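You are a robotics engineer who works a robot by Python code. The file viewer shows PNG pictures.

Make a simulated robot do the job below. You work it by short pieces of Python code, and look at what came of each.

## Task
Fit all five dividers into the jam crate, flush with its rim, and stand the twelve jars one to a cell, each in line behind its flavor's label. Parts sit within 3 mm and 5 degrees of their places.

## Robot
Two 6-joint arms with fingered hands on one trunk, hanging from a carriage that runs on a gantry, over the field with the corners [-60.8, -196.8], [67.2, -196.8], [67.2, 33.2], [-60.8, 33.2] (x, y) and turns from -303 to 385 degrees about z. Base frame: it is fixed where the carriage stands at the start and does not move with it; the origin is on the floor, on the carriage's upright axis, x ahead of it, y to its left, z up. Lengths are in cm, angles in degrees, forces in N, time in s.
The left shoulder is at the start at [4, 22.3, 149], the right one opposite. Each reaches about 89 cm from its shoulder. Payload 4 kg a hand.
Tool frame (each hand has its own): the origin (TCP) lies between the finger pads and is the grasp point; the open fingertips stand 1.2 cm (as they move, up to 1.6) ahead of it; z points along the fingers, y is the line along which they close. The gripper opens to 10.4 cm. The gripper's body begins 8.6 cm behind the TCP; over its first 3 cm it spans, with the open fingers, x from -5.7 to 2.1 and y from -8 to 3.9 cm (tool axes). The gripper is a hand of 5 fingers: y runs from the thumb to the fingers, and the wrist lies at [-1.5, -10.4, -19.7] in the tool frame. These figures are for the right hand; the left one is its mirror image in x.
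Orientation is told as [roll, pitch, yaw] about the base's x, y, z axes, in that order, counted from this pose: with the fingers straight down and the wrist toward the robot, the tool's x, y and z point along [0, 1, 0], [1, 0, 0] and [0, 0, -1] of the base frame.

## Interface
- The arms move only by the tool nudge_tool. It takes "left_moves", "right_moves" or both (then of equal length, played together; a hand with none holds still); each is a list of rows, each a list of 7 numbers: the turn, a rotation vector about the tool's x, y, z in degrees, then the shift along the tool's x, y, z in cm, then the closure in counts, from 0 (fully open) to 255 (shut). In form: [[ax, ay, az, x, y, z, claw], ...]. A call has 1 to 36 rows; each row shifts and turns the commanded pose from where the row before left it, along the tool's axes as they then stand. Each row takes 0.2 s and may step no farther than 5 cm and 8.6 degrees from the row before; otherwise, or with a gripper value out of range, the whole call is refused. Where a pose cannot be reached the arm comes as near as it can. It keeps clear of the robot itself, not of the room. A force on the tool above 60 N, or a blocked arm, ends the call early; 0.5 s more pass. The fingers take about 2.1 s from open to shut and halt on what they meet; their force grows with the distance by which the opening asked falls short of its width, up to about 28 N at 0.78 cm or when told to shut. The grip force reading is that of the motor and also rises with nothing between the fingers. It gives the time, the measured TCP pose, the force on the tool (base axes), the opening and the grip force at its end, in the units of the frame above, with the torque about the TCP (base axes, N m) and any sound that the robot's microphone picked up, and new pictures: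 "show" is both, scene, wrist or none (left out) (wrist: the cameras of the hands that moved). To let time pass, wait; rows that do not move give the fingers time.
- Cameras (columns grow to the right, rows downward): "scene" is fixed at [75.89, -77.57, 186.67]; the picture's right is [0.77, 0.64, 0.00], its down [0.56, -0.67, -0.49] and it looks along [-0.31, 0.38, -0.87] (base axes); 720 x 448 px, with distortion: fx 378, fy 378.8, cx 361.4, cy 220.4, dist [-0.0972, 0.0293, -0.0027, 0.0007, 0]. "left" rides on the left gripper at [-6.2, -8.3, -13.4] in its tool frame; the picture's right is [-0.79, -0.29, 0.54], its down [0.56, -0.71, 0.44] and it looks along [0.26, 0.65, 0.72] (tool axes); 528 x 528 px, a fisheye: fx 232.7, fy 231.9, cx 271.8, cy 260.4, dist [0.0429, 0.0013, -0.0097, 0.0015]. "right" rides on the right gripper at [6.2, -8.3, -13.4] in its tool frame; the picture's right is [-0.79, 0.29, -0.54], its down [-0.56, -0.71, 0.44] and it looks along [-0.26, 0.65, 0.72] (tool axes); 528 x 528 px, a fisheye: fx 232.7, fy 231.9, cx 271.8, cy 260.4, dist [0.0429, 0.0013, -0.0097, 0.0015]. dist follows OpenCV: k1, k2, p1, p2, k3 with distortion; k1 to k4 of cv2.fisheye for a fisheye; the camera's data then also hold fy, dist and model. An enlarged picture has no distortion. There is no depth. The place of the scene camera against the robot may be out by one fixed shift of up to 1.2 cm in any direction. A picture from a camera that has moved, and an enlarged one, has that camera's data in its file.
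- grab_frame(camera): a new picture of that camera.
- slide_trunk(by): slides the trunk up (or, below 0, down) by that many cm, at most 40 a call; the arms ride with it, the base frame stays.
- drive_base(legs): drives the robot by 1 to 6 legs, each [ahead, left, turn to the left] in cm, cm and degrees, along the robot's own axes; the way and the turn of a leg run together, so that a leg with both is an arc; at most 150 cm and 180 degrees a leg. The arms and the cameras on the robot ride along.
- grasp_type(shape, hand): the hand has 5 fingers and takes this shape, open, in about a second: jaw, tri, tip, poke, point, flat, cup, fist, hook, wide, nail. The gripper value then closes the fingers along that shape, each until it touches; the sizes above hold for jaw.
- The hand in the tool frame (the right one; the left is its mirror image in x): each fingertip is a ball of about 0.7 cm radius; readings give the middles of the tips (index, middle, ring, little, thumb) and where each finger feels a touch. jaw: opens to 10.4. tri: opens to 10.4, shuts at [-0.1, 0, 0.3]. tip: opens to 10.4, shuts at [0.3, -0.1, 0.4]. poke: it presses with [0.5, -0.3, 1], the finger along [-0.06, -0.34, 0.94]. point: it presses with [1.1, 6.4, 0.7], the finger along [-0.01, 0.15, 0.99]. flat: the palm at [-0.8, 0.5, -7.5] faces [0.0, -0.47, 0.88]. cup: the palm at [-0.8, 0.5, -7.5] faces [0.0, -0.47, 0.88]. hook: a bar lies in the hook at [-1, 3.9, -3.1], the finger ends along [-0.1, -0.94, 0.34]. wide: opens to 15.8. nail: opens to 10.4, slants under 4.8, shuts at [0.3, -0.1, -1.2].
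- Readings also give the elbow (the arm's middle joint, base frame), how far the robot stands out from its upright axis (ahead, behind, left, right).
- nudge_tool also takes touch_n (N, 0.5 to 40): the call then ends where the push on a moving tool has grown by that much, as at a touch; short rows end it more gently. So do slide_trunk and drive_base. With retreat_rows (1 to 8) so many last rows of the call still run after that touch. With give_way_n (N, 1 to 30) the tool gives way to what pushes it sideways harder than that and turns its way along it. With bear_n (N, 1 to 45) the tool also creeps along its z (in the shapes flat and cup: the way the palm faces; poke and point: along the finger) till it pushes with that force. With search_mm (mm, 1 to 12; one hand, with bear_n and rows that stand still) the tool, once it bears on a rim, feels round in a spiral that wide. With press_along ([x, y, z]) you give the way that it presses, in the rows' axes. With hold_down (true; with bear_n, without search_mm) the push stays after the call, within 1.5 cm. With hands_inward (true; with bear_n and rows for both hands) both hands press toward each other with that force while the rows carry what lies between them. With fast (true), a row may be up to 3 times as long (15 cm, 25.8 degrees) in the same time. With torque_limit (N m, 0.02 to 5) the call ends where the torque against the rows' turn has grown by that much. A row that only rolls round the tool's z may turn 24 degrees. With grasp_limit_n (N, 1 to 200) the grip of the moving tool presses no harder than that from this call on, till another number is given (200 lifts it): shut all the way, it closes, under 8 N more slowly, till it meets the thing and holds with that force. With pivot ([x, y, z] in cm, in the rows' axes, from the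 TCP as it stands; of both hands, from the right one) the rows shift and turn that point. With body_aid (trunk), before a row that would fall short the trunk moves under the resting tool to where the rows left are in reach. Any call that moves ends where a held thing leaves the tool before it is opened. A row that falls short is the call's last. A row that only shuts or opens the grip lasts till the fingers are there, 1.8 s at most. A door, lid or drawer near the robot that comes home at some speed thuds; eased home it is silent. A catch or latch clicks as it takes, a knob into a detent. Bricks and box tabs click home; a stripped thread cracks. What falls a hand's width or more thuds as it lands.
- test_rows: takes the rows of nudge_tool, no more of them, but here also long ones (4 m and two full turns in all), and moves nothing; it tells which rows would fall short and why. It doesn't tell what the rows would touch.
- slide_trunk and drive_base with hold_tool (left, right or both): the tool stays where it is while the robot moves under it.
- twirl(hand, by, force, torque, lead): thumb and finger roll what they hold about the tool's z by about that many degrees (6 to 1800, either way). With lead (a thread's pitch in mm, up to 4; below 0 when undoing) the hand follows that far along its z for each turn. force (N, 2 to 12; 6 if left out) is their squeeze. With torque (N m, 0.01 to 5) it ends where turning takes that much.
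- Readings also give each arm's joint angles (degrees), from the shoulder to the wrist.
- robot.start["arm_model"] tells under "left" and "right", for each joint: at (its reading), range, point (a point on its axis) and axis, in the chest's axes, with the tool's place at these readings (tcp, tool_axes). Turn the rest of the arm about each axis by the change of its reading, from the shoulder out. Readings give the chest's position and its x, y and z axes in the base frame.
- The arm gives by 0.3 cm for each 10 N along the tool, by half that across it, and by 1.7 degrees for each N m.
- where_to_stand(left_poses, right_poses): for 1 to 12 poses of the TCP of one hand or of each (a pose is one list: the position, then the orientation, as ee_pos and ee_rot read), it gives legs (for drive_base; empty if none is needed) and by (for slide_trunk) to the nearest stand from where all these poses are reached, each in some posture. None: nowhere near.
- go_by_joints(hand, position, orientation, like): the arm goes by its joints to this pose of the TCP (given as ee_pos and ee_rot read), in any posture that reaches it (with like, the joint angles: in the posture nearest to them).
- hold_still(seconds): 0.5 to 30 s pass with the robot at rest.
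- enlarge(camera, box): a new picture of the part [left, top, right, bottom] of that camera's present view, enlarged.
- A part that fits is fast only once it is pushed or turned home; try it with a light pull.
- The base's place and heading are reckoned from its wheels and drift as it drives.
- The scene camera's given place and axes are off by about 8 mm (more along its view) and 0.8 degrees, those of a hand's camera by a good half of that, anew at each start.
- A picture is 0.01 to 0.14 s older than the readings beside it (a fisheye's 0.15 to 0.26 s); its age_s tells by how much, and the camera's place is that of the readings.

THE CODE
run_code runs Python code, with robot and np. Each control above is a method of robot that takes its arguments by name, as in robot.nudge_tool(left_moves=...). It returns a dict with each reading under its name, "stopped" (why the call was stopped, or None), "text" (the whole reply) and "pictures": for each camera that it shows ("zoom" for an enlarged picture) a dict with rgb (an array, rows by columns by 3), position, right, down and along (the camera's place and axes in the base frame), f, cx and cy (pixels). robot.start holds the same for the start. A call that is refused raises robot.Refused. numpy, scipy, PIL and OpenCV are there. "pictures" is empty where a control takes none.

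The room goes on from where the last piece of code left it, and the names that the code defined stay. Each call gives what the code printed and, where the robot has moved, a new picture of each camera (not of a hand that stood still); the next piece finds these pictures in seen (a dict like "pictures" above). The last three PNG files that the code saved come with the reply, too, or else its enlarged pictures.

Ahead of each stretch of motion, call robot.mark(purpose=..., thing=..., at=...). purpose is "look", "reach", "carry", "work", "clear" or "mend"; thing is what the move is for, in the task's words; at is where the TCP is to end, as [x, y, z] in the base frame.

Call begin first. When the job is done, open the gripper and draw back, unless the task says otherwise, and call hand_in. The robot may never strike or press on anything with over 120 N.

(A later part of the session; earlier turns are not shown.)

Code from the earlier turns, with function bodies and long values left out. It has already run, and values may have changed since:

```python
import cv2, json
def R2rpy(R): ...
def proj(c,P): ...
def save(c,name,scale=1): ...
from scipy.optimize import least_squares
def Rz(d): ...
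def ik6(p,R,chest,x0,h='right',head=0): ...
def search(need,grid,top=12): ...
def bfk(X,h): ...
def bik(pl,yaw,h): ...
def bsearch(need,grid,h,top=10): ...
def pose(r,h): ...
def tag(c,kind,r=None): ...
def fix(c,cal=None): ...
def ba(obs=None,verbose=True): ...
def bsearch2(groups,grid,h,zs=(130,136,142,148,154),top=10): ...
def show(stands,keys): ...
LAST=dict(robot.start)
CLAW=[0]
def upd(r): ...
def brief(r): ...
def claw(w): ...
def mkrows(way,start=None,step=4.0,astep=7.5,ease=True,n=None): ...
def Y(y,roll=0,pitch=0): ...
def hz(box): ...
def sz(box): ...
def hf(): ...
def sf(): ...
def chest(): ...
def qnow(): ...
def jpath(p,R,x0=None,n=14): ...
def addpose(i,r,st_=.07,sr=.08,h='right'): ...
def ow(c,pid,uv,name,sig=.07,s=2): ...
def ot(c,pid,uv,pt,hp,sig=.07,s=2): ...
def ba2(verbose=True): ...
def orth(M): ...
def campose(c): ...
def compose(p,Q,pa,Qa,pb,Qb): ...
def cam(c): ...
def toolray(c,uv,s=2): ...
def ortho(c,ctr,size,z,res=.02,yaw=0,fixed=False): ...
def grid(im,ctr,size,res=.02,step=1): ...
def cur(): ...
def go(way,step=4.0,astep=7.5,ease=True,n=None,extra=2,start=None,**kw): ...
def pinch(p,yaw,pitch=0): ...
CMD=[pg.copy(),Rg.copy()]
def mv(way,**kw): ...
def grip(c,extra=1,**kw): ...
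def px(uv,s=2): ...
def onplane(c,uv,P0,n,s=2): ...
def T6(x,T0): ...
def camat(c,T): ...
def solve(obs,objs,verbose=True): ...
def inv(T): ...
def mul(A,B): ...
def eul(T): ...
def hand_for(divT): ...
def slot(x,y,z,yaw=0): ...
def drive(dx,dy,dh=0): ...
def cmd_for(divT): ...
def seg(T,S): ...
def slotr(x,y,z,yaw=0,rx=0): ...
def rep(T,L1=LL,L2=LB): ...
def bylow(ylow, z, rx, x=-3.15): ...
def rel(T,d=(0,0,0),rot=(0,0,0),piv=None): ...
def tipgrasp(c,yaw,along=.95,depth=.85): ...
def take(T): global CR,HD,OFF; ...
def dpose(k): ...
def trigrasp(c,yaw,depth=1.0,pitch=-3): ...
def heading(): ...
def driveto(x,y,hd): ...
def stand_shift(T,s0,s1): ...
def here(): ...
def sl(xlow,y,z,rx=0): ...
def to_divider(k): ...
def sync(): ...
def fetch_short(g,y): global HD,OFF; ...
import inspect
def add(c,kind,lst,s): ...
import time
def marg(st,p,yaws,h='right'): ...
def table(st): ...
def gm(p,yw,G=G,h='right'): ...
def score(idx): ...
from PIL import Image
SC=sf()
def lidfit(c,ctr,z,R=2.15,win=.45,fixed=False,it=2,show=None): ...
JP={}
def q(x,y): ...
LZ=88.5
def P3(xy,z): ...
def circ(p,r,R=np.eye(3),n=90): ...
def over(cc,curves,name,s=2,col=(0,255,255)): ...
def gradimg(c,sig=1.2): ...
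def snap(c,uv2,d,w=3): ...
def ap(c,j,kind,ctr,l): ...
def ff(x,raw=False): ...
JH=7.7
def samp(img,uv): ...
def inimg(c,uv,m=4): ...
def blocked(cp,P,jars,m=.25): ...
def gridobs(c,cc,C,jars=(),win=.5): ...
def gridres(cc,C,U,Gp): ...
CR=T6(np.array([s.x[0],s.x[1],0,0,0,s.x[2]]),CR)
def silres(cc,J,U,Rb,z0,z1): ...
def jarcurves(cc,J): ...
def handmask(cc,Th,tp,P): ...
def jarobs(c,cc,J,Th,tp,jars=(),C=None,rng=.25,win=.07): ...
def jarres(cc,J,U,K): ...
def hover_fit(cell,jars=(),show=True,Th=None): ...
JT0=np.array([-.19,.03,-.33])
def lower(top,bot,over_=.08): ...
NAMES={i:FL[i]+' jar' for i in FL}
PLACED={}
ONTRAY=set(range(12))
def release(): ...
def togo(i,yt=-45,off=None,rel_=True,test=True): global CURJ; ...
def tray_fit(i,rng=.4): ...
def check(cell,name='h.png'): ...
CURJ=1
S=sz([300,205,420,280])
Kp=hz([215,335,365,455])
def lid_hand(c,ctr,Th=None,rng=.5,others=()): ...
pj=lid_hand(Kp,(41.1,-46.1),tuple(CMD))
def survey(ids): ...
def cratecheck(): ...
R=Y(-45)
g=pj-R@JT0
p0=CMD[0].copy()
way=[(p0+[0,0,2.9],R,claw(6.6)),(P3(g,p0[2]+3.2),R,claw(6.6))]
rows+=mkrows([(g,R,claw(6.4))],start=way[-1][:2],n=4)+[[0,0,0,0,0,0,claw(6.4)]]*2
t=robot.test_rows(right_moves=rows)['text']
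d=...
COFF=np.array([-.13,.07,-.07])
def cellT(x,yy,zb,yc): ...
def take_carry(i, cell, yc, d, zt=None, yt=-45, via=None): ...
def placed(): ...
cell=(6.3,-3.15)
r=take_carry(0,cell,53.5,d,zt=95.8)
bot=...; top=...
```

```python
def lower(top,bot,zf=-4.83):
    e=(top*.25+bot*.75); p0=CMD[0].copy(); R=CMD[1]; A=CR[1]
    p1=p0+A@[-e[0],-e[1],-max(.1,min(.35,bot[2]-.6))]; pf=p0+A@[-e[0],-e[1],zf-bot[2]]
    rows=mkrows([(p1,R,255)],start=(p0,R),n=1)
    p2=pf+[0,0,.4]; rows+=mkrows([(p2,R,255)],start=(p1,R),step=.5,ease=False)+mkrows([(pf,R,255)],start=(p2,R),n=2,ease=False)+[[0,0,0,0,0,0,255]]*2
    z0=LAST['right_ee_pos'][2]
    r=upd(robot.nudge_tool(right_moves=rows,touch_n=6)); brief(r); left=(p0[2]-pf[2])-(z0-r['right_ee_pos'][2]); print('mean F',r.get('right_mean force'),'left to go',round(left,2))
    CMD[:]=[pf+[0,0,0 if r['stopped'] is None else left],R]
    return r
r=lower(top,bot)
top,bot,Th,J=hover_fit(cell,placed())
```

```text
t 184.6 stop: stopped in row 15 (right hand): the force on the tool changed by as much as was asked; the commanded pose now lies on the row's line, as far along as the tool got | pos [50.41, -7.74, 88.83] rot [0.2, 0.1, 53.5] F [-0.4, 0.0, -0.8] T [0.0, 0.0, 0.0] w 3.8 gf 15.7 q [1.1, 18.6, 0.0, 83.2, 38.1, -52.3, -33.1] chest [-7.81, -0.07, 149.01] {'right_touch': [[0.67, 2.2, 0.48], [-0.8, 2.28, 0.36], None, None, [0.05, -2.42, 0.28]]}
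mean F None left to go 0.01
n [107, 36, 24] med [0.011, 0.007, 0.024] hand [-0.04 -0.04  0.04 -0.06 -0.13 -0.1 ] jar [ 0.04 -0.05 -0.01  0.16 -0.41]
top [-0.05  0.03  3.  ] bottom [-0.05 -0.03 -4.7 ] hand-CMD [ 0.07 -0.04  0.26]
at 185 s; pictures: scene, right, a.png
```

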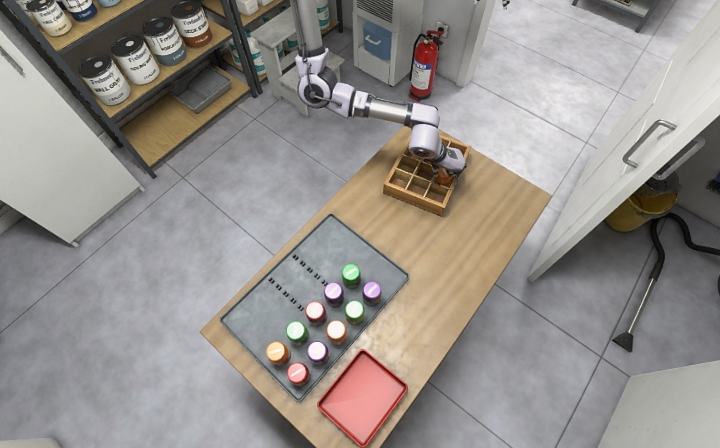

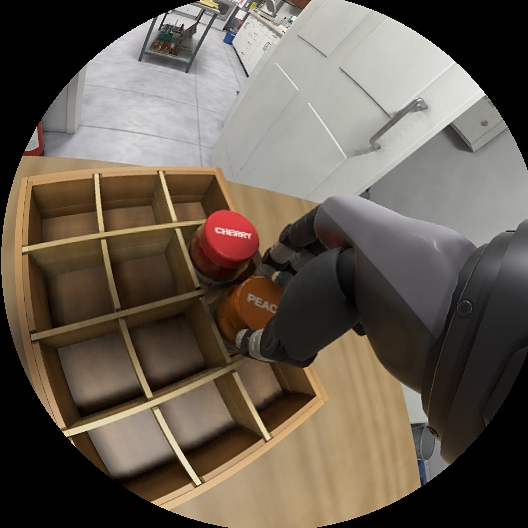

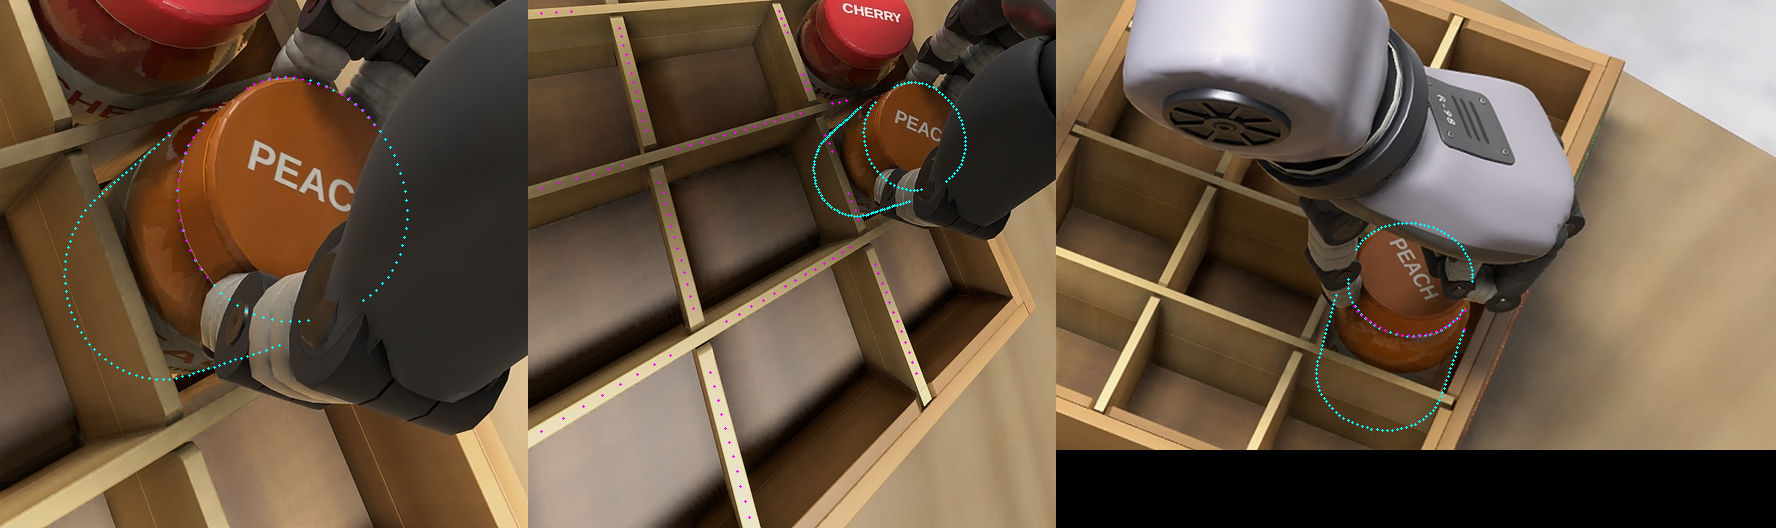

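```python
TOFF=np.array([.19,-.06,.08]); COFF=-TOFF; HOV=2.4
def lower(top,bot,zf=-4.77):
    e=(top*.25+bot*.75); p0=CMD[0].copy(); R=CMD[1]; A=CR[1]
    p1=p0+A@[-e[0],-e[1],-max(.1,min(.35,bot[2]-.6))]; pf=p0+A@[-e[0],-e[1],zf-bot[2]]
    rows=mkrows([(p1,R,255)],start=(p0,R),n=1)
    p2=pf+[0,0,.4]; rows+=mkrows([(p2,R,255)],start=(p1,R),step=.5,ease=False)+mkrows([(pf,R,255)],start=(p2,R),n=2,ease=False)+[[0,0,0,0,0,0,255]]*2
    z0=LAST['right_ee_pos'][2]
    r=upd(robot.nudge_tool(right_moves=rows,touch_n=6)); brief(r); left=(p0[2]-pf[2])-(z0-r['right_ee_pos'][2]); print('mean F',r.get('right_mean force'),'left to go',round(left,2))
    CMD[:]=[pf+[0,0,0 if r['stopped'] is None else left],R]
    return r
def letgo():
    robot.mark(purpose='clear',thing=NAMES[CURJ],at=[float(v) for v in CMD[0]+[0,0,2.6]])
    upd(robot.nudge_tool(right_moves=[[0,0,0,0,0,0,claw(5.5)]],show='none')); CLAW[0]=claw(5.5)
def togo(i,yt=-45,rel_=True):
    """let go, rise, and come to just over the lid of jar i"""
    global CURJ
    g=P3(JP[i],LZ+HOV)-Y(yt)@JT0+TOFF; p0,R0_=CMD; c0=CLAW[0]; CLAW[0]=claw(5.5) if rel_ else c0
    dv=g-p0; dv[2]=0; dv/=np.linalg.norm(dv); y0=R2rpy(R0_)[2]
    way=([(p0+[0,0,2.6],R0_,claw(5.5)),(P3(p0+dv*5,93.2),Y(y0-10),claw(6.4))] if rel_ else [])+[(P3(g-dv*3,92.6),Y(yt+2),claw(6.4)),(g,Y(yt),claw(6.4))]
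    rows=mkrows(way,start=tuple(CMD),step=4.2,astep=8)+[[0,0,0,0,0,0,claw(6.4)]]*2; CLAW[0]=c0
    t=robot.test_rows(right_moves=rows)['text']
    if not t.startswith('every'): print(t); return None
    if rel_: letgo()
    robot.mark(purpose='reach',thing=NAMES[i],at=[float(v) for v in g-[0,0,HOV]]); CURJ=i
    r=upd(robot.nudge_tool(right_moves=rows)); brief(r); CLAW[0]=claw(6.4)
    CMD[:]=[g,Y(yt)] if r['stopped'] is None else list(cur()); return r
def tray_fit(i,rng=.45,h=HOV):
    Ka=hz([185,258,315,388]); Th=(CMD[0],cur()[1]); cc=camat(Ka,Th); tp=LAST['right_fingertips']; x=np.zeros(3)
    others=[P3(JP[k],LZ) for k in ONTRAY if k!=i]
    Jof=lambda x:(Th[0]+Th[1]@JT0-[0,0,h]+x,np.eye(3))
    for it in range(3):
        U,K=jarobs(Ka,cc,Jof(x),Th,tp,others,rng=rng if it==0 else .05)
        s=least_squares(lambda x:np.r_[jarres(cc,Jof(x),U,K)/.05,x/[.4,.4,.15]],x,loss='soft_l1'); x=s.x
    im=over(cc,[p for k,p,n in jarcurves(cc,Jof(x))],None,s=1)
    for u,v in U: cv2.circle(im,(int(round(u)),int(round(v))),1,(255,0,255),-1)
    Image.fromarray(im).save('c.png')
    print('n',len(U),'med',np.median(abs(jarres(cc,Jof(x),U,K))).round(3),'jar off the grip axis (world)',x.round(2)); return x-[0,0,h]
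def take_carry(i,cell,yc,d,zt=98.2,yt=-45,via=None):
    Rm=cur()[1]; R=Y(yt); g=P3(JP[i],LZ)-R@JT0; st=(g-d,Rm)
    pe,Re=cellT(*cell,.8,yc); pe=pe+COFF; dv=pe-g; dv[2]=0; dv/=np.linalg.norm(dv)
    r0=mkrows([(g+[0,0,1.7],R,claw(6.4))],start=st,n=1)+mkrows([(g+[0,0,.3],R,claw(6.4))],start=(g+[0,0,1.7],R),n=2,ease=False)+mkrows([(g,R,claw(6.0))],start=(g+[0,0,.3],R),n=1)
    way=[(g+[0,0,3.],R,255)]+(via or [(P3(g+dv*5,zt-.7),Y(yt+10),255),(P3(pe-dv*1.,zt),Y(yc-1),255)])+[(pe,Re,255)]
    CLAW[0]=255; rows=mkrows(way,start=(g,R),step=3.5,astep=7.5)+[[0,0,0,0,0,0,255]]*3; CLAW[0]=claw(6.4)
    t=robot.test_rows(right_moves=(r0+rows)[:36])['text']
    if not t.startswith('every') or len(rows)>36: print(t,len(rows)); return None
    r=upd(robot.nudge_tool(right_moves=r0+[[0,0,0,0,0,0,255]],show='none')); brief(r); CMD[:]=[g,R]; CLAW[0]=255
    if r['stopped'] or not 3.4<r['right_gripper_width']<4.6: print('bad grip'); return None
    robot.mark(purpose='carry',thing=NAMES[i],at=[float(v) for v in cellT(*cell,-4.75,yc)[0]])
    r=upd(robot.nudge_tool(right_moves=rows)); brief(r); print('mean F',r.get('right_mean force'))
    CMD[:]=[pe,Re] if r['stopped'] is None else list(cur()); ONTRAY.discard(i); return r
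def check(cell,name=None):
    p=slot(*cell,2.96,0)[0]; u,v=proj(cam(SC),p[None])[0]; S=sz([int(u-40),int(v-25),int(u+40),int(v+25)]); cs=cam(S); x=np.zeros(2)
    oth=[q for q in placed() if np.linalg.norm(q[:2]-p[:2])>1]; Jof=lambda x:(p+CR[1]@np.r_[x,0],np.eye(3))
    for it in range(2):
        U,K=jarobs(S,cs,Jof(x),None,None,oth,CR,rng=.3 if it==0 else .05,win=.1)
        s=least_squares(lambda x:jarres(cs,Jof(x),U,K)/.05,x,loss='soft_l1'); x=s.x
    print('cell',cell,'jar offset',x.round(2),'n',len(U),'med',np.median(abs(s.fun*.05)).round(3)); return S
PLACED[0]=cell; CMD[0]=Th[0].copy()
r=togo(3); d=tray_fit(3); S=check(cell); check((6.3,3.15)); save(S,'h.png',1)
```

```text
t 189.6 stop: None | pos [56.65, -52.51, 90.38] rot [0.2, 0.3, -45.2] F [0.7, 0.1, 0.1] T [-0.01, -0.01, -0.02] w 6.22 gf 0.2 q [0.6, 43.7, 0.0, 43.7, 13.7, -35.9, 67.8] chest [-7.81, -0.07, 149.01] {}
n 65 med 0.011 jar off the grip axis (world) [-0.18  0.09  0.24]
cell (6.3, -3.15) jar offset [-0.07 -0.01] n 59 med 0.019
cell (6.3, 3.15) jar offset [-0.05 -0.11] n 69 med 0.016
at 190 s; pictures: scene, right, c.png, h.png
```

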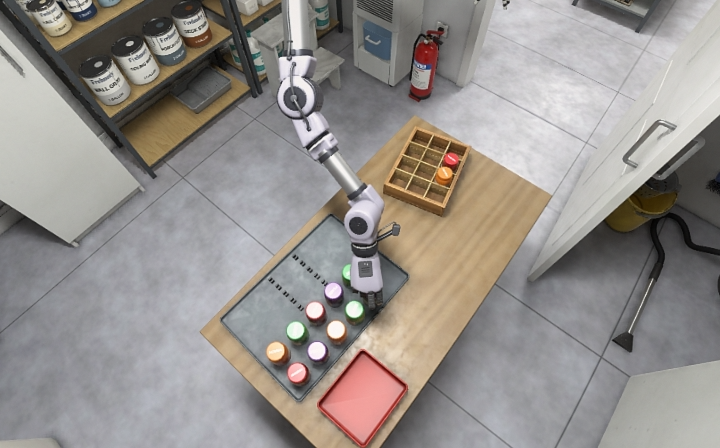

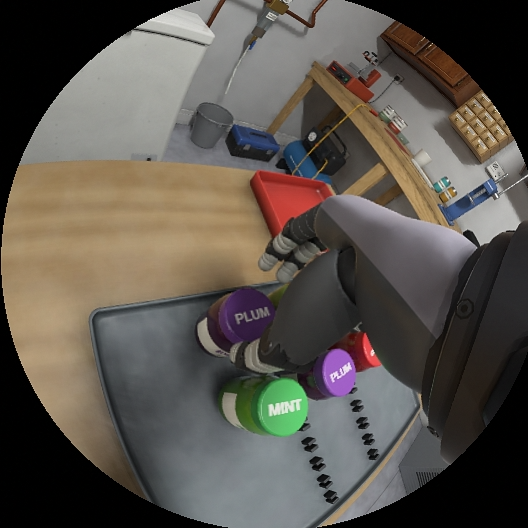

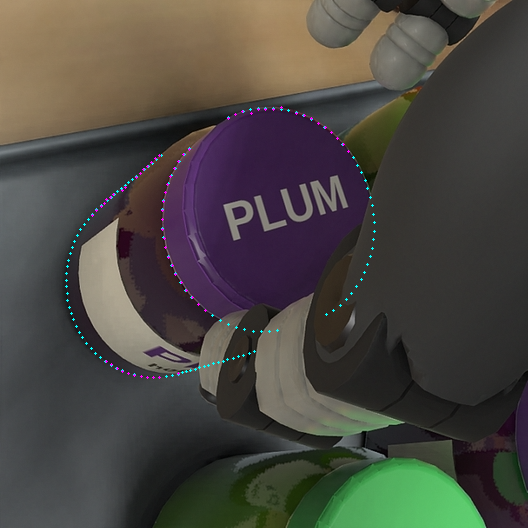

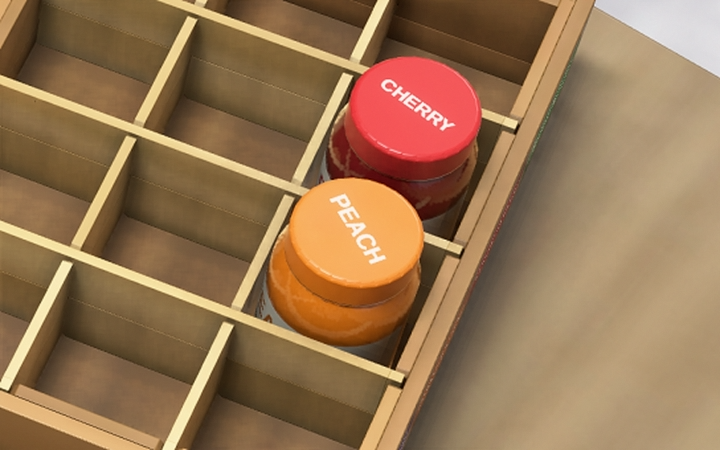

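```python
cell=(6.3,-9.45)
r=take_carry(3,cell,53.5,d,zt=95.8)
if r: top,bot,Th,J=hover_fit(cell,placed())
```

```text
t 192.3 stop: None | pos [56.54, -52.39, 88.33] rot [-0.4, -0.1, -44.7] F [-0.4, 0.4, 0.7] T [-0.06, 0.03, -0.02] w 3.97 gf 13.5 q [5.4, 41.0, 0.0, 35.3, 9.9, -31.1, 66.1] chest [-7.8, -0.06, 149.01] {'right_touch': [[0.64, 2.25, 0.39], [-0.9, 2.21, 0.4], None, None, [-0.13, -2.39, 0.34]]}
t 196.4 stop: None | pos [51.45, -13.84, 94.31] rot [0.1, 0.5, 53.9] F [-0.2, 0.8, -2.1] T [0.0, 0.02, 0.01] w 3.81 gf 16.4 q [-4.2, 31.3, 0.0, 92.6, 47.4, -54.7, -28.0] chest [-7.81, -0.07, 149.01] {'right_touch': [[0.63, 2.37, 0.4], [-0.87, 2.29, 0.36], None, None, [-0.1, -2.32, 0.27]]}
mean F [-0.08, 0.15, -2.58]
n [90, 89, 85] med [0.008, 0.01, 0.015] hand [ 0.06  0.09 -0.05  0.53  0.14  0.04] jar [-0.07  0.02  0.11  0.74  0.56]
top [-0.15  0.18  8.16] bottom [-0.33  0.21  0.46] hand-CMD [-0.08  0.06 -0.07]
at 196 s; pictures: scene, right, a.png
```

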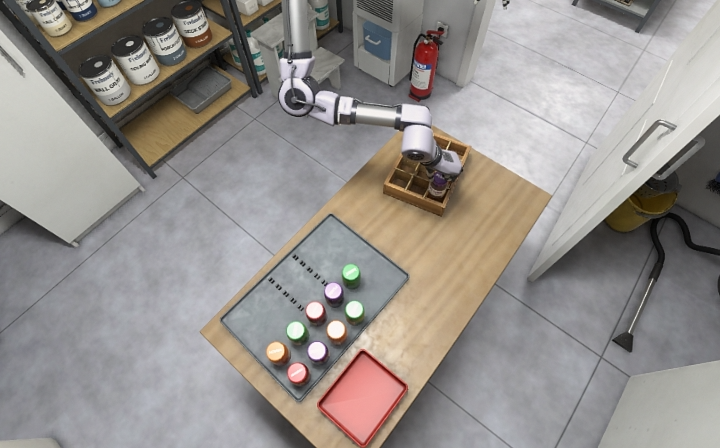

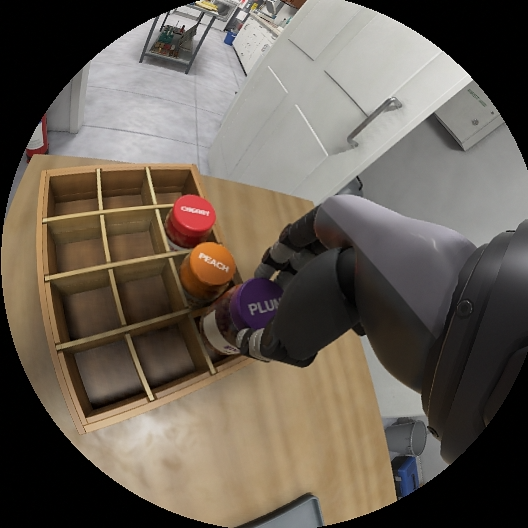

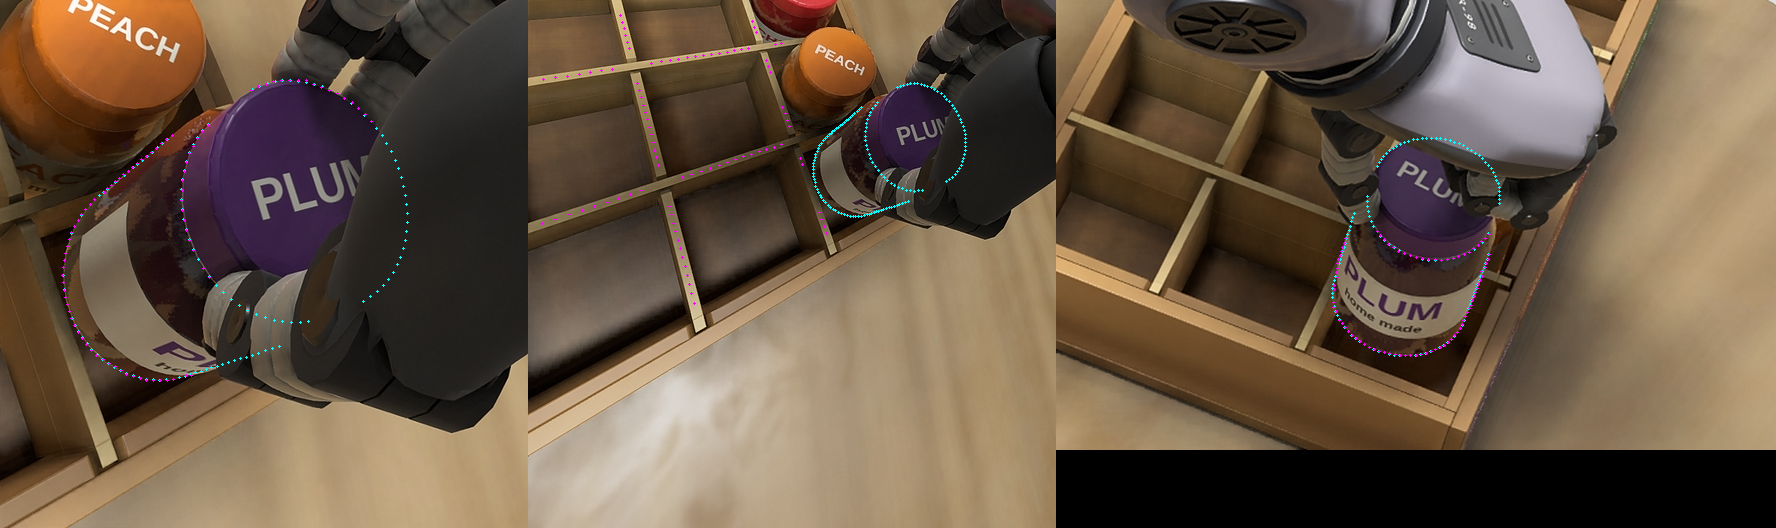

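```python
def lower(top,bot,zf=-4.77):
    e=(top*.2+bot*.8); p0=CMD[0].copy(); R=CMD[1]; A=CR[1]
    p1=p0+A@[-e[0],-e[1],-max(0,min(.35,bot[2]-.7))]; pf=p0+A@[-e[0],-e[1],zf-bot[2]]
    rows=mkrows([(p1,R,255)],start=(p0,R),n=1)
    if np.hypot(*e[:2])>.15: rows+=mkrows([(p1-[0,0,.12],R,255)],start=(p1,R),n=1); p1=p1-[0,0,.12]
    p2=pf+[0,0,.4]; rows+=mkrows([(p2,R,255)],start=(p1,R),step=.5,ease=False)+mkrows([(pf,R,255)],start=(p2,R),n=2,ease=False)+[[0,0,0,0,0,0,255]]*2
    z0=LAST['right_ee_pos'][2]
    r=upd(robot.nudge_tool(right_moves=rows,touch_n=6)); brief(r); left=(p0[2]-pf[2])-(z0-r['right_ee_pos'][2]); print('mean F',r.get('right_mean force'),'left to go',round(left,2))
    CMD[:]=[pf+[0,0,0 if r['stopped'] is None else left],R]
    return r
r=lower(top,bot)
top,bot,Th,J=hover_fit(cell,placed())
```

```text
t 199.7 stop: None | pos [51.99, -13.9, 89.07] rot [0.0, 0.3, 53.8] F [0.3, -0.5, -2.7] T [0.03, -0.01, 0.0] w 3.81 gf 16.0 q [-0.4, 27.1, 0.0, 80.8, 48.9, -50.2, -37.3] chest [-7.81, -0.06, 149.01] {'right_touch': [[0.57, 2.33, 0.44], [-0.99, 2.31, 0.38], None, None, [-0.05, -2.42, 0.34]]}
mean F [0.0, 0.39, -2.37] left to go -0.01
n [66, 35, 24] med [0.003, 0.009, 0.007] hand [-0.07 -0.02 -0.07  0.1   0.12 -0.  ] jar [-0.09  0.04  0.16 -0.02  0.21]
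top [ 0.2  -0.11  2.92] bottom [ 0.14 -0.1  -4.78] hand-CMD [-0.02 -0.02 -0.03]
at 200 s; pictures: scene, right, a.png
```

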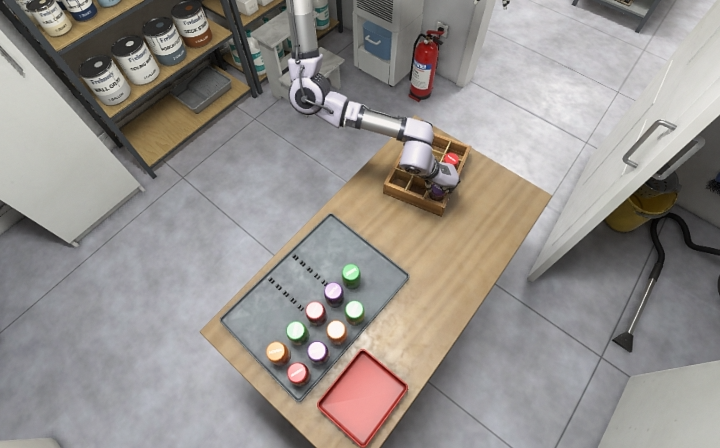

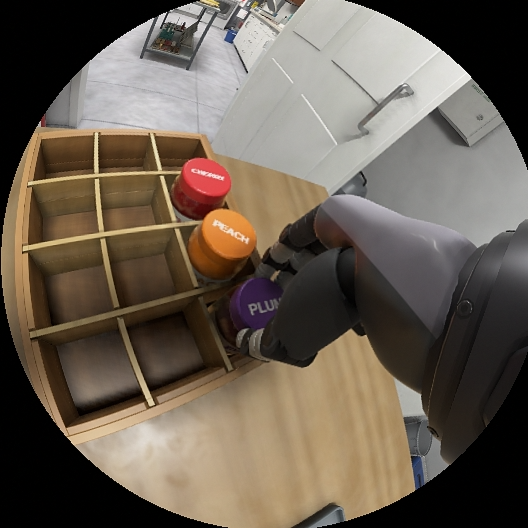

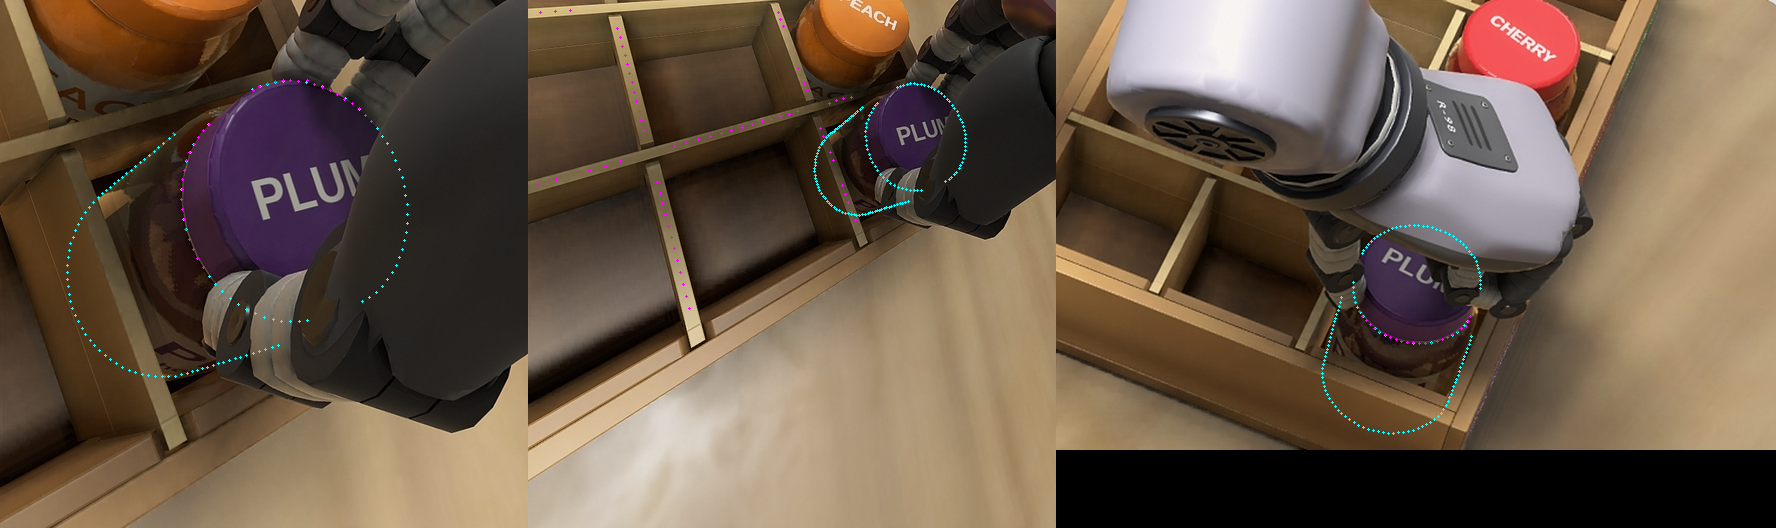

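```python
SET=[0.,0.,0.]
def letgo():
    rows=[]
    if np.linalg.norm(SET)>0:
        rows=[[0,0,0,*[float(v) for v in CMD[1].T@CR[1]@np.array(SET)],255],[0,0,0,0,0,0,255]]
        r=upd(robot.nudge_tool(right_moves=rows,show='none')); print('set down F',r['right_wrist_force'])
    robot.mark(purpose='clear',thing=NAMES[CURJ],at=[float(v) for v in CMD[0]+[0,0,2.6]])
    upd(robot.nudge_tool(right_moves=[[0,0,0,0,0,0,claw(5.5)]],show='none')); CLAW[0]=claw(5.5); SET[:]=[0,0,0]
PLACED[3]=cell; SET[:]=[-.03,.03,-.12]; CMD[0]=Th[0]+CR[1]@np.array(SET)
r=togo(2); d=tray_fit(2); S=check(cell); save(S,'h.png',1)
```

```text
set down F [-0.5, 0.0, 0.0]
t 205.1 stop: None | pos [48.81, -52.06, 90.95] rot [0.0, -0.3, -45.0] F [0.6, 0.3, -0.3] T [-0.02, 0.01, 0.01] w 6.43 gf 0.2 q [-26.6, 49.1, 0.0, 69.0, 9.1, -39.4, 91.9] chest [-7.8, -0.07, 149.01] {}
n 81 med 0.008 jar off the grip axis (world) [-0.14 -0.04 -0.31]
cell (6.3, -9.45) jar offset [ 0.09 -0.14] n 70 med 0.01
at 205 s; pictures: scene, right, c.png, h.png
```

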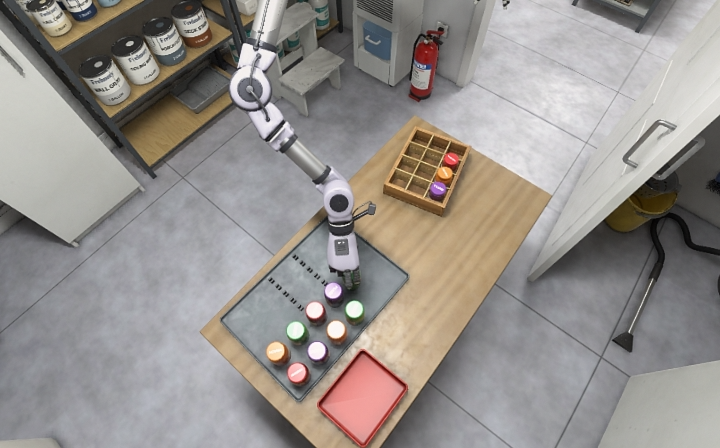

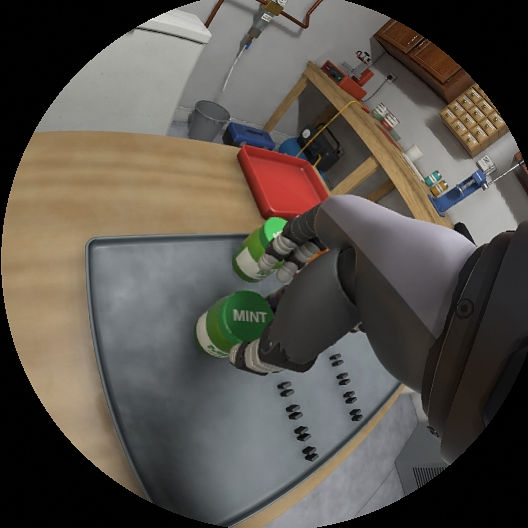

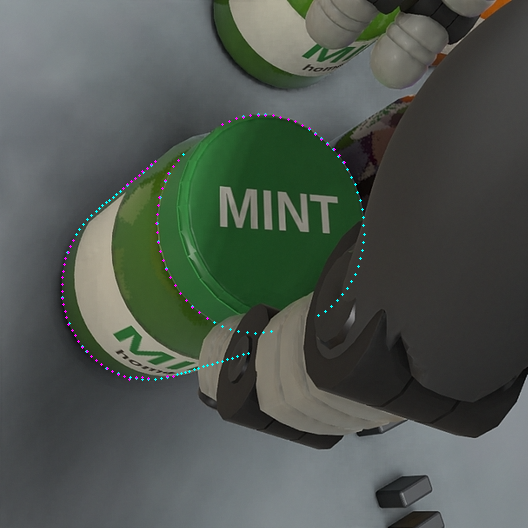

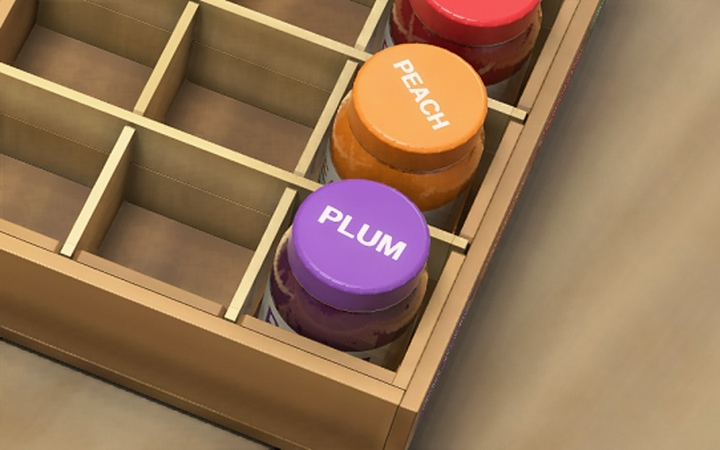

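```python
def take_carry(i,cell,yc,d,zt=98.2,yt=-45,straight=3.):
    Rm=cur()[1]; R=Y(yt); g=P3(JP[i],LZ)-R@JT0; st=(g-d,Rm)
    pe,Re=cellT(*cell,.95,yc); pe=pe+COFF; dv=pe-g; dv[2]=0; dv/=np.linalg.norm(dv)
    r0=mkrows([(g+[0,0,1.7],R,claw(6.4))],start=st,n=1)+mkrows([(g+[0,0,.3],R,claw(6.4))],start=(g+[0,0,1.7],R),n=2,ease=False)+mkrows([(g,R,claw(6.0))],start=(g+[0,0,.3],R),n=1)
    pa=P3(pe-dv*.2,zt-.3) if zt>97 else P3(pe-dv*.8,zt)
    way=[(g+[0,0,straight],R,255),(P3(g+dv*(5 if straight<5 else 3),zt-(.7 if straight<5 else 0)),Y(yt+(10 if straight<5 else 4)),255),(P3(pe-dv*8,zt+.2),Y(yc-8),255),(pa,Re,255)]
    CLAW[0]=255; rows=mkrows(way,start=(g,R),step=3.6,astep=7.5)+mkrows([(pe,Re,255)],start=(pa,Re),n=3 if zt>97 else 1)+[[0,0,0,0,0,0,255]]*3; CLAW[0]=claw(6.4)
    t=robot.test_rows(right_moves=(r0+rows)[:36])['text']
    if not t.startswith('every') or len(rows)>36: print(t,len(rows)); return None
    r=upd(robot.nudge_tool(right_moves=r0+[[0,0,0,0,0,0,255]],show='none')); brief(r); CMD[:]=[g,R]; CLAW[0]=255
    if r['stopped'] or not 3.4<r['right_gripper_width']<4.6: print('bad grip'); return None
    robot.mark(purpose='carry',thing=NAMES[i],at=[float(v) for v in cellT(*cell,-4.75,yc)[0]])
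    r=upd(robot.nudge_tool(right_moves=rows)); brief(r); print('mean F',r.get('right_mean force'))
    CMD[:]=[pe,Re] if r['stopped'] is None else list(cur()); ONTRAY.discard(i); return r
COFF=np.array([-.08,.02,-.03])
cell=(6.3,9.45)
r=take_carry(2,cell,58.5,d)
if r: top,bot,Th,J=hover_fit(cell,placed())
```

```text
t 207.5 stop: None | pos [48.47, -52.19, 88.22] rot [0.1, 0.3, -44.9] F [0.8, -0.2, -1.1] T [0.03, 0.0, 0.02] w 4.21 gf 16.4 q [-20.7, 44.5, 0.0, 61.3, 7.1, -36.1, 87.3] chest [-7.8, -0.06, 149.01] {'right_touch': [[0.73, 2.18, 0.43], [-0.92, 2.19, 0.34], None, None, [-0.11, -2.4, 0.28]]}
t 212.7 stop: None | pos [47.28, 4.43, 94.25] rot [0.2, 0.3, 58.3] F [0.2, -0.1, -1.8] T [0.03, 0.03, 0.03] w 3.95 gf 15.5 q [5.8, 2.5, 0.0, 91.7, 20.8, -65.4, -31.1] chest [-7.81, -0.07, 149.01] {'right_touch': [[0.65, 2.16, 0.31], [-0.91, 2.26, 0.44], None, None, [-0.05, -2.48, 0.31]]}
mean F [0.07, -0.27, -2.77]
n [98, 70, 71] med [0.008, 0.016, 0.021] hand [ 0.07 -0.01  0.08  0.45 -0.23  0.04] jar [-0.03 -0.07 -0.12 -0.18  0.88]
top [-0.09 -0.02  8.58] bottom [-0.16  0.12  0.89] hand-CMD [-0.   -0.02 -0.08]
at 213 s; pictures: scene, right, a.png
```

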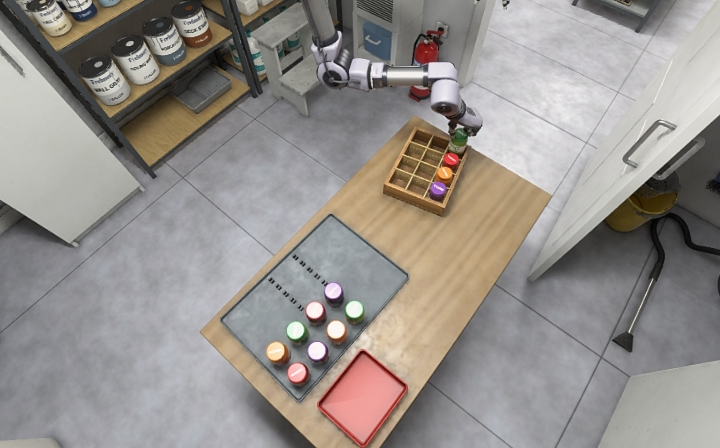

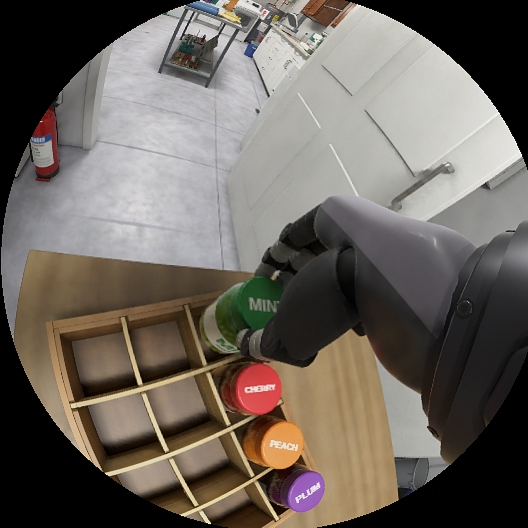

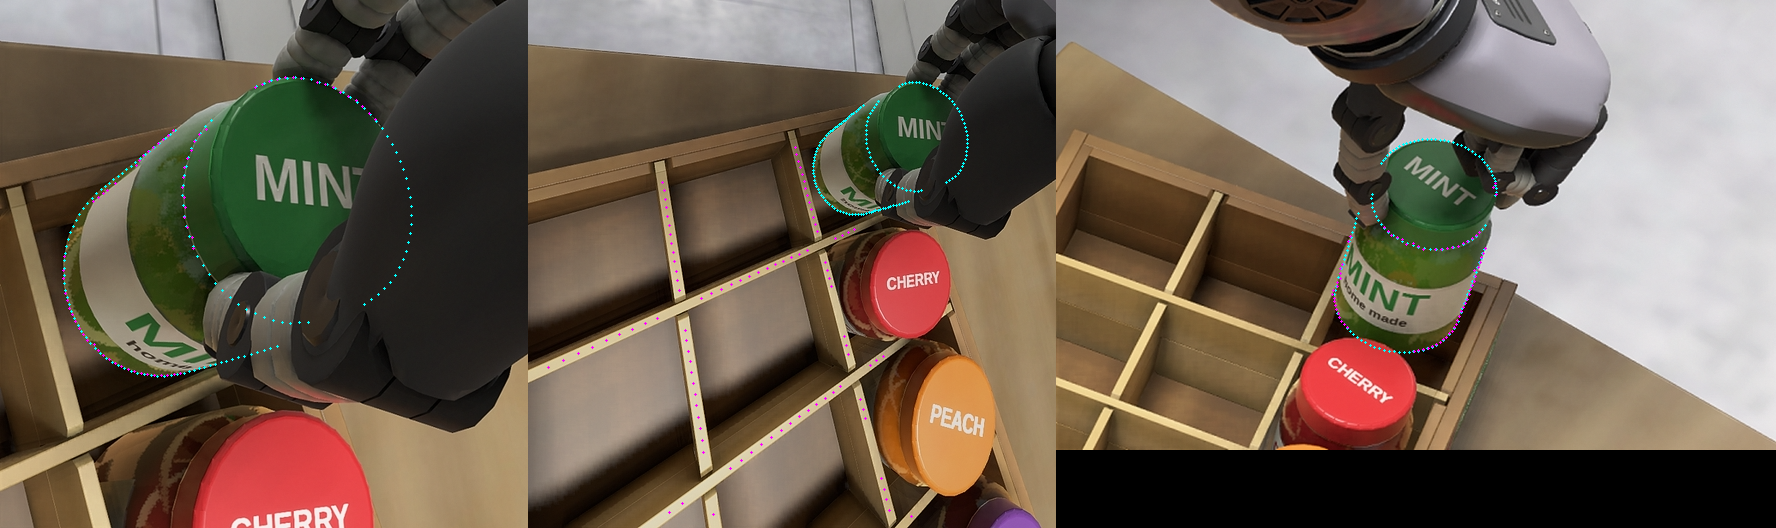

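```python
LOW_SRC=inspect.getsource(lower).replace('e=(top*.2+bot*.8)','e=(top*.35+bot*.65)').replace('zf=-4.77','zf=-4.82'); exec(LOW_SRC)
r=lower(top,bot)
top,bot,Th,J=hover_fit(cell,placed())
def pathm(st,i,cell,yc,yt=-45):
    g=P3(JP[i],88.2); pe=cellT(*cell,-4.8,yc)[0]
    pts=[(g,yt),(P3(g,98.2),yt)]+[(P3(g+(pe-g)*u,z),yt+(yc-yt)*u) for u in (.2,.4,.6,.8) for z in (98.4,93)]+[(P3(pe,98.2),yc),(pe,yc)]
    return pts
def bestst(pairs,grid,yc=62,yt=-45,top=6):
    need=[]
    for i,c in pairs: need+=[('',p,[yw]) for p,yw in [pathm(None,i,c,yc,yt)[k] for k in (0,1,-1,-2)]]
    for i,c in pairs: need+=[('',p,[yw]) for p,yw in pathm(None,i,c,yc,yt)[2:-2]]
    return bsearch(need,grid,'right',top=top)
t0=time.time()
res=bestst([(8,(0,9.45)),(10,(0,-3.15)),(6,(0,3.15)),(4,(0,-9.45))],[np.arange(-29,-11,2),np.arange(-36,-10,2),np.arange(25,51,2.5),[140,143,146,149]]); print(time.time()-t0)
```

```text
t 216.1 stop: None | pos [47.49, 4.45, 88.89] rot [0.1, 0.2, 58.7] F [-1.8, 0.5, 2.3] T [-0.02, 0.01, 0.03] w 3.91 gf 15.7 q [7.2, 2.6, 0.0, 80.1, 23.3, -56.2, -36.0] chest [-7.8, -0.06, 149.02] {'right_touch': [[0.69, 2.27, 0.38], [-0.93, 2.24, 0.43], None, None, [-0.03, -2.41, 0.28]]}
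mean F [-0.83, 0.41, 0.99] left to go 0.35
n [79, 35, 23] med [0.01, 0.017, 0.031] hand [-0.01  0.01 -0.04  0.36 -0.1   0.08] jar [ 0.03 -0.06 -0.12  0.24 -0.16]
top [-0.   -0.05  3.04] bottom [-0.03 -0.05 -4.66] hand-CMD [-0.01 -0.04  0.07]
 3187;  1506;  451;  422;  132;  118;  118;  118;  118;  118;  118;  118;  118;  118;  118;  118;  117;  117;  117;  117;  117;  117;  117;  117;  73;  73;  73;  73;  73;  73;  73;  73;  73;  73;  73;  73;  73;  73;  73;  73;  73;  73;  73;  73;  73;  73;  73;  73; 
[-15. -24.  35. 149.] [25. 24. 11.  9.  9. 21. 23. 22. 35. 33. 17. 15. 44. 44. 30. 31. 30. 37. 40. 41. 36. 34. 19. 19. 15. 24. 32. 29. 40. 37. 37. 35. 40. 43. 41. 42. 38. 36. 25. 24. 46. 46. 43. 41. 43. 40. 39. 37.]
[-21. -24.  30. 140.] [37. 46. 10.  8. 20. 36. 21. 21. 46. 46. 15. 14. 50. 35. 28. 29. 47. 50. 40. 48. 35. 34. 18. 18. 27. 37. 43. 44. 41. 49. 35. 34. 43. 49. 40. 49. 37. 35. 23. 23. 39. 46. 41. 50. 41. 43. 37. 35.]
[-15.  -28.   37.5 149. ] [30. 17.  8.  9. 18. 12. 21. 21. 40. 30. 16. 14. 48. 43. 28. 29. 30. 40. 39. 44. 33. 31. 17. 18. 11. 28. 34. 33. 39. 39. 34. 33. 41. 46. 41. 45. 35. 33. 22. 22. 45. 50. 43. 44. 43. 40. 36. 34.]
[-17.  -24.   32.5 146. ] [30. 32. 10.  8. 16. 26. 22. 21. 40. 41. 15. 14. 48. 43. 29. 30. 38. 41. 39. 46. 35. 33. 18. 18. 20. 29. 38. 35. 40. 43. 36. 34. 45. 47. 41. 47. 37. 35. 23. 23. 46. 51. 43. 47. 44. 43. 37. 36.]
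[-17.  -26.   37.5 149. ] [26. 24.  9. 12.  8. 22. 25. 25. 36. 34. 19. 18. 44. 46. 31. 33. 31. 37. 42. 41. 38. 35. 21. 22. 16. 25. 33. 30. 42. 36. 39. 36. 41. 43. 44. 43. 40. 37. 27. 26. 48. 47. 46. 42. 46. 40. 40. 38.]
[-15. -26.  35. 149.] [28. 26. 10.  8. 17. 23. 21. 20. 38. 36. 15. 13. 46. 44. 28. 29. 34. 39. 40. 43. 33. 31. 17. 17. 19. 27. 36. 32. 40. 38. 34. 32. 43. 45. 42. 44. 35. 33. 22. 22. 46. 48. 44. 43. 44. 40. 36. 34.]
2.4108071327209473
at 216 s; pictures: scene, right, a.png
```

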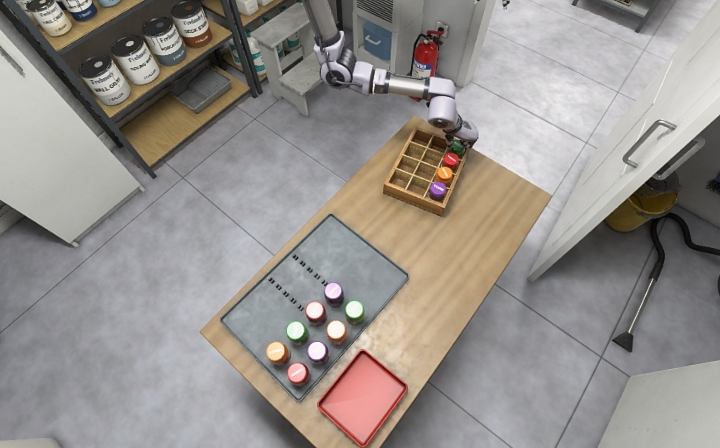

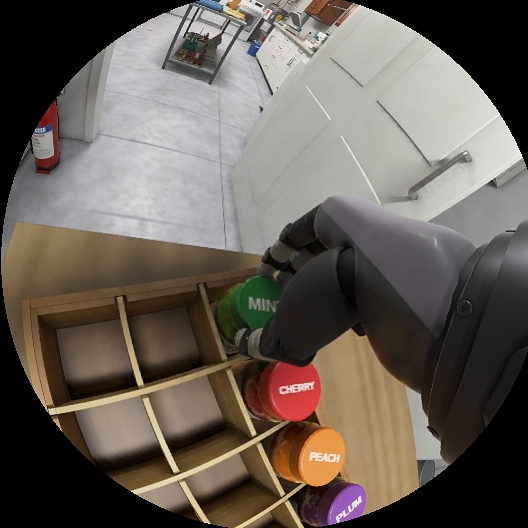

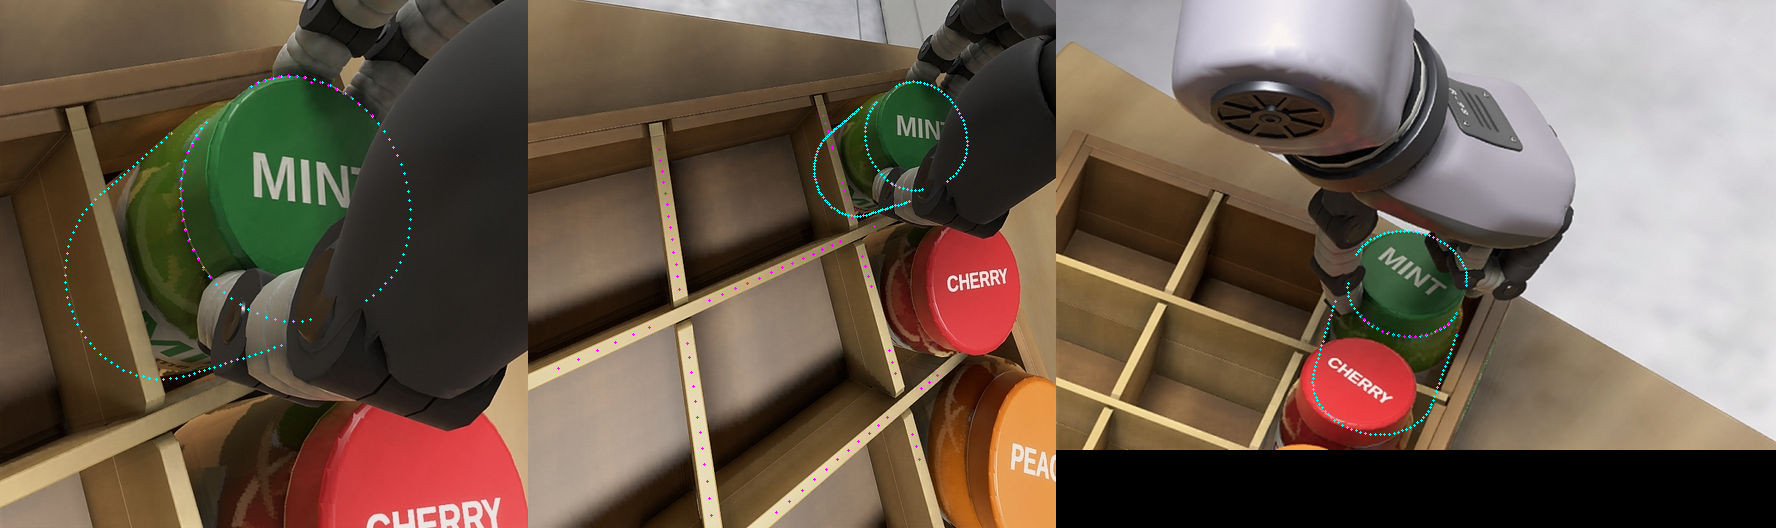

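```python
PLACED[2]=cell; CMD[0]=Th[0].copy()
letgo()
r=mv([(P3(CMD[0],93.2),CMD[1],claw(5.6))],step=2.5,ease=False,extra=0)
robot.mark(purpose='reach',thing='plum jar',at=[float(v) for v in P3(JP[4],88.2)])
r=driveto(-15,-24,35); print(cur()[0],R2rpy(cur()[1]))
sync()
r=togo(4,rel_=False); d=tray_fit(4); S=check(cell); save(S,'h.png',1)
```

```text
t 218.9 stop: None | pos [47.63, 4.23, 93.03] rot [0.1, 0.2, 58.7] F [0.6, -0.6, 0.1] T [0.0, -0.03, 0.0] w 5.62 gf 0.1 q [6.1, 2.9, 0.0, 88.9, 21.9, -63.2, -32.6] chest [-7.8, -0.06, 149.01] {}
t 220.9 stop: None | pos [39.54, -14.54, 92.97] rot [0.0, 0.2, 63.8] F [0.0, -0.9, -0.6] T [-0.01, -0.01, 0.02] w 5.64 gf 0.0 q [6.2, 3.0, 0.0, 88.7, 22.0, -63.1, -32.7] chest [-15.22, -23.63, 149.03] {}
cmd [ 39.49 -14.32  93.22] [-0.01  0.01 63.49]
[ 39.58 -14.42  92.99] [ 0.12  0.26 63.8 ]
t 224.8 stop: None | pos [48.51, -59.17, 90.89] rot [0.0, 0.3, -44.9] F [-0.4, -0.5, 0.0] T [-0.04, 0.0, 0.01] w 6.39 gf 0.0 q [-11.4, 37.7, 0.0, 73.1, 0.1, -57.8, 88.8] chest [-15.24, -23.68, 149.03] {}
n 67 med 0.013 jar off the grip axis (world) [-0.11 -0.06 -0.07]
cell (6.3, 9.45) jar offset [-0.06 -0.  ] n 65 med 0.02
at 225 s; pictures: scene, right, left, c.png, h.png
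```

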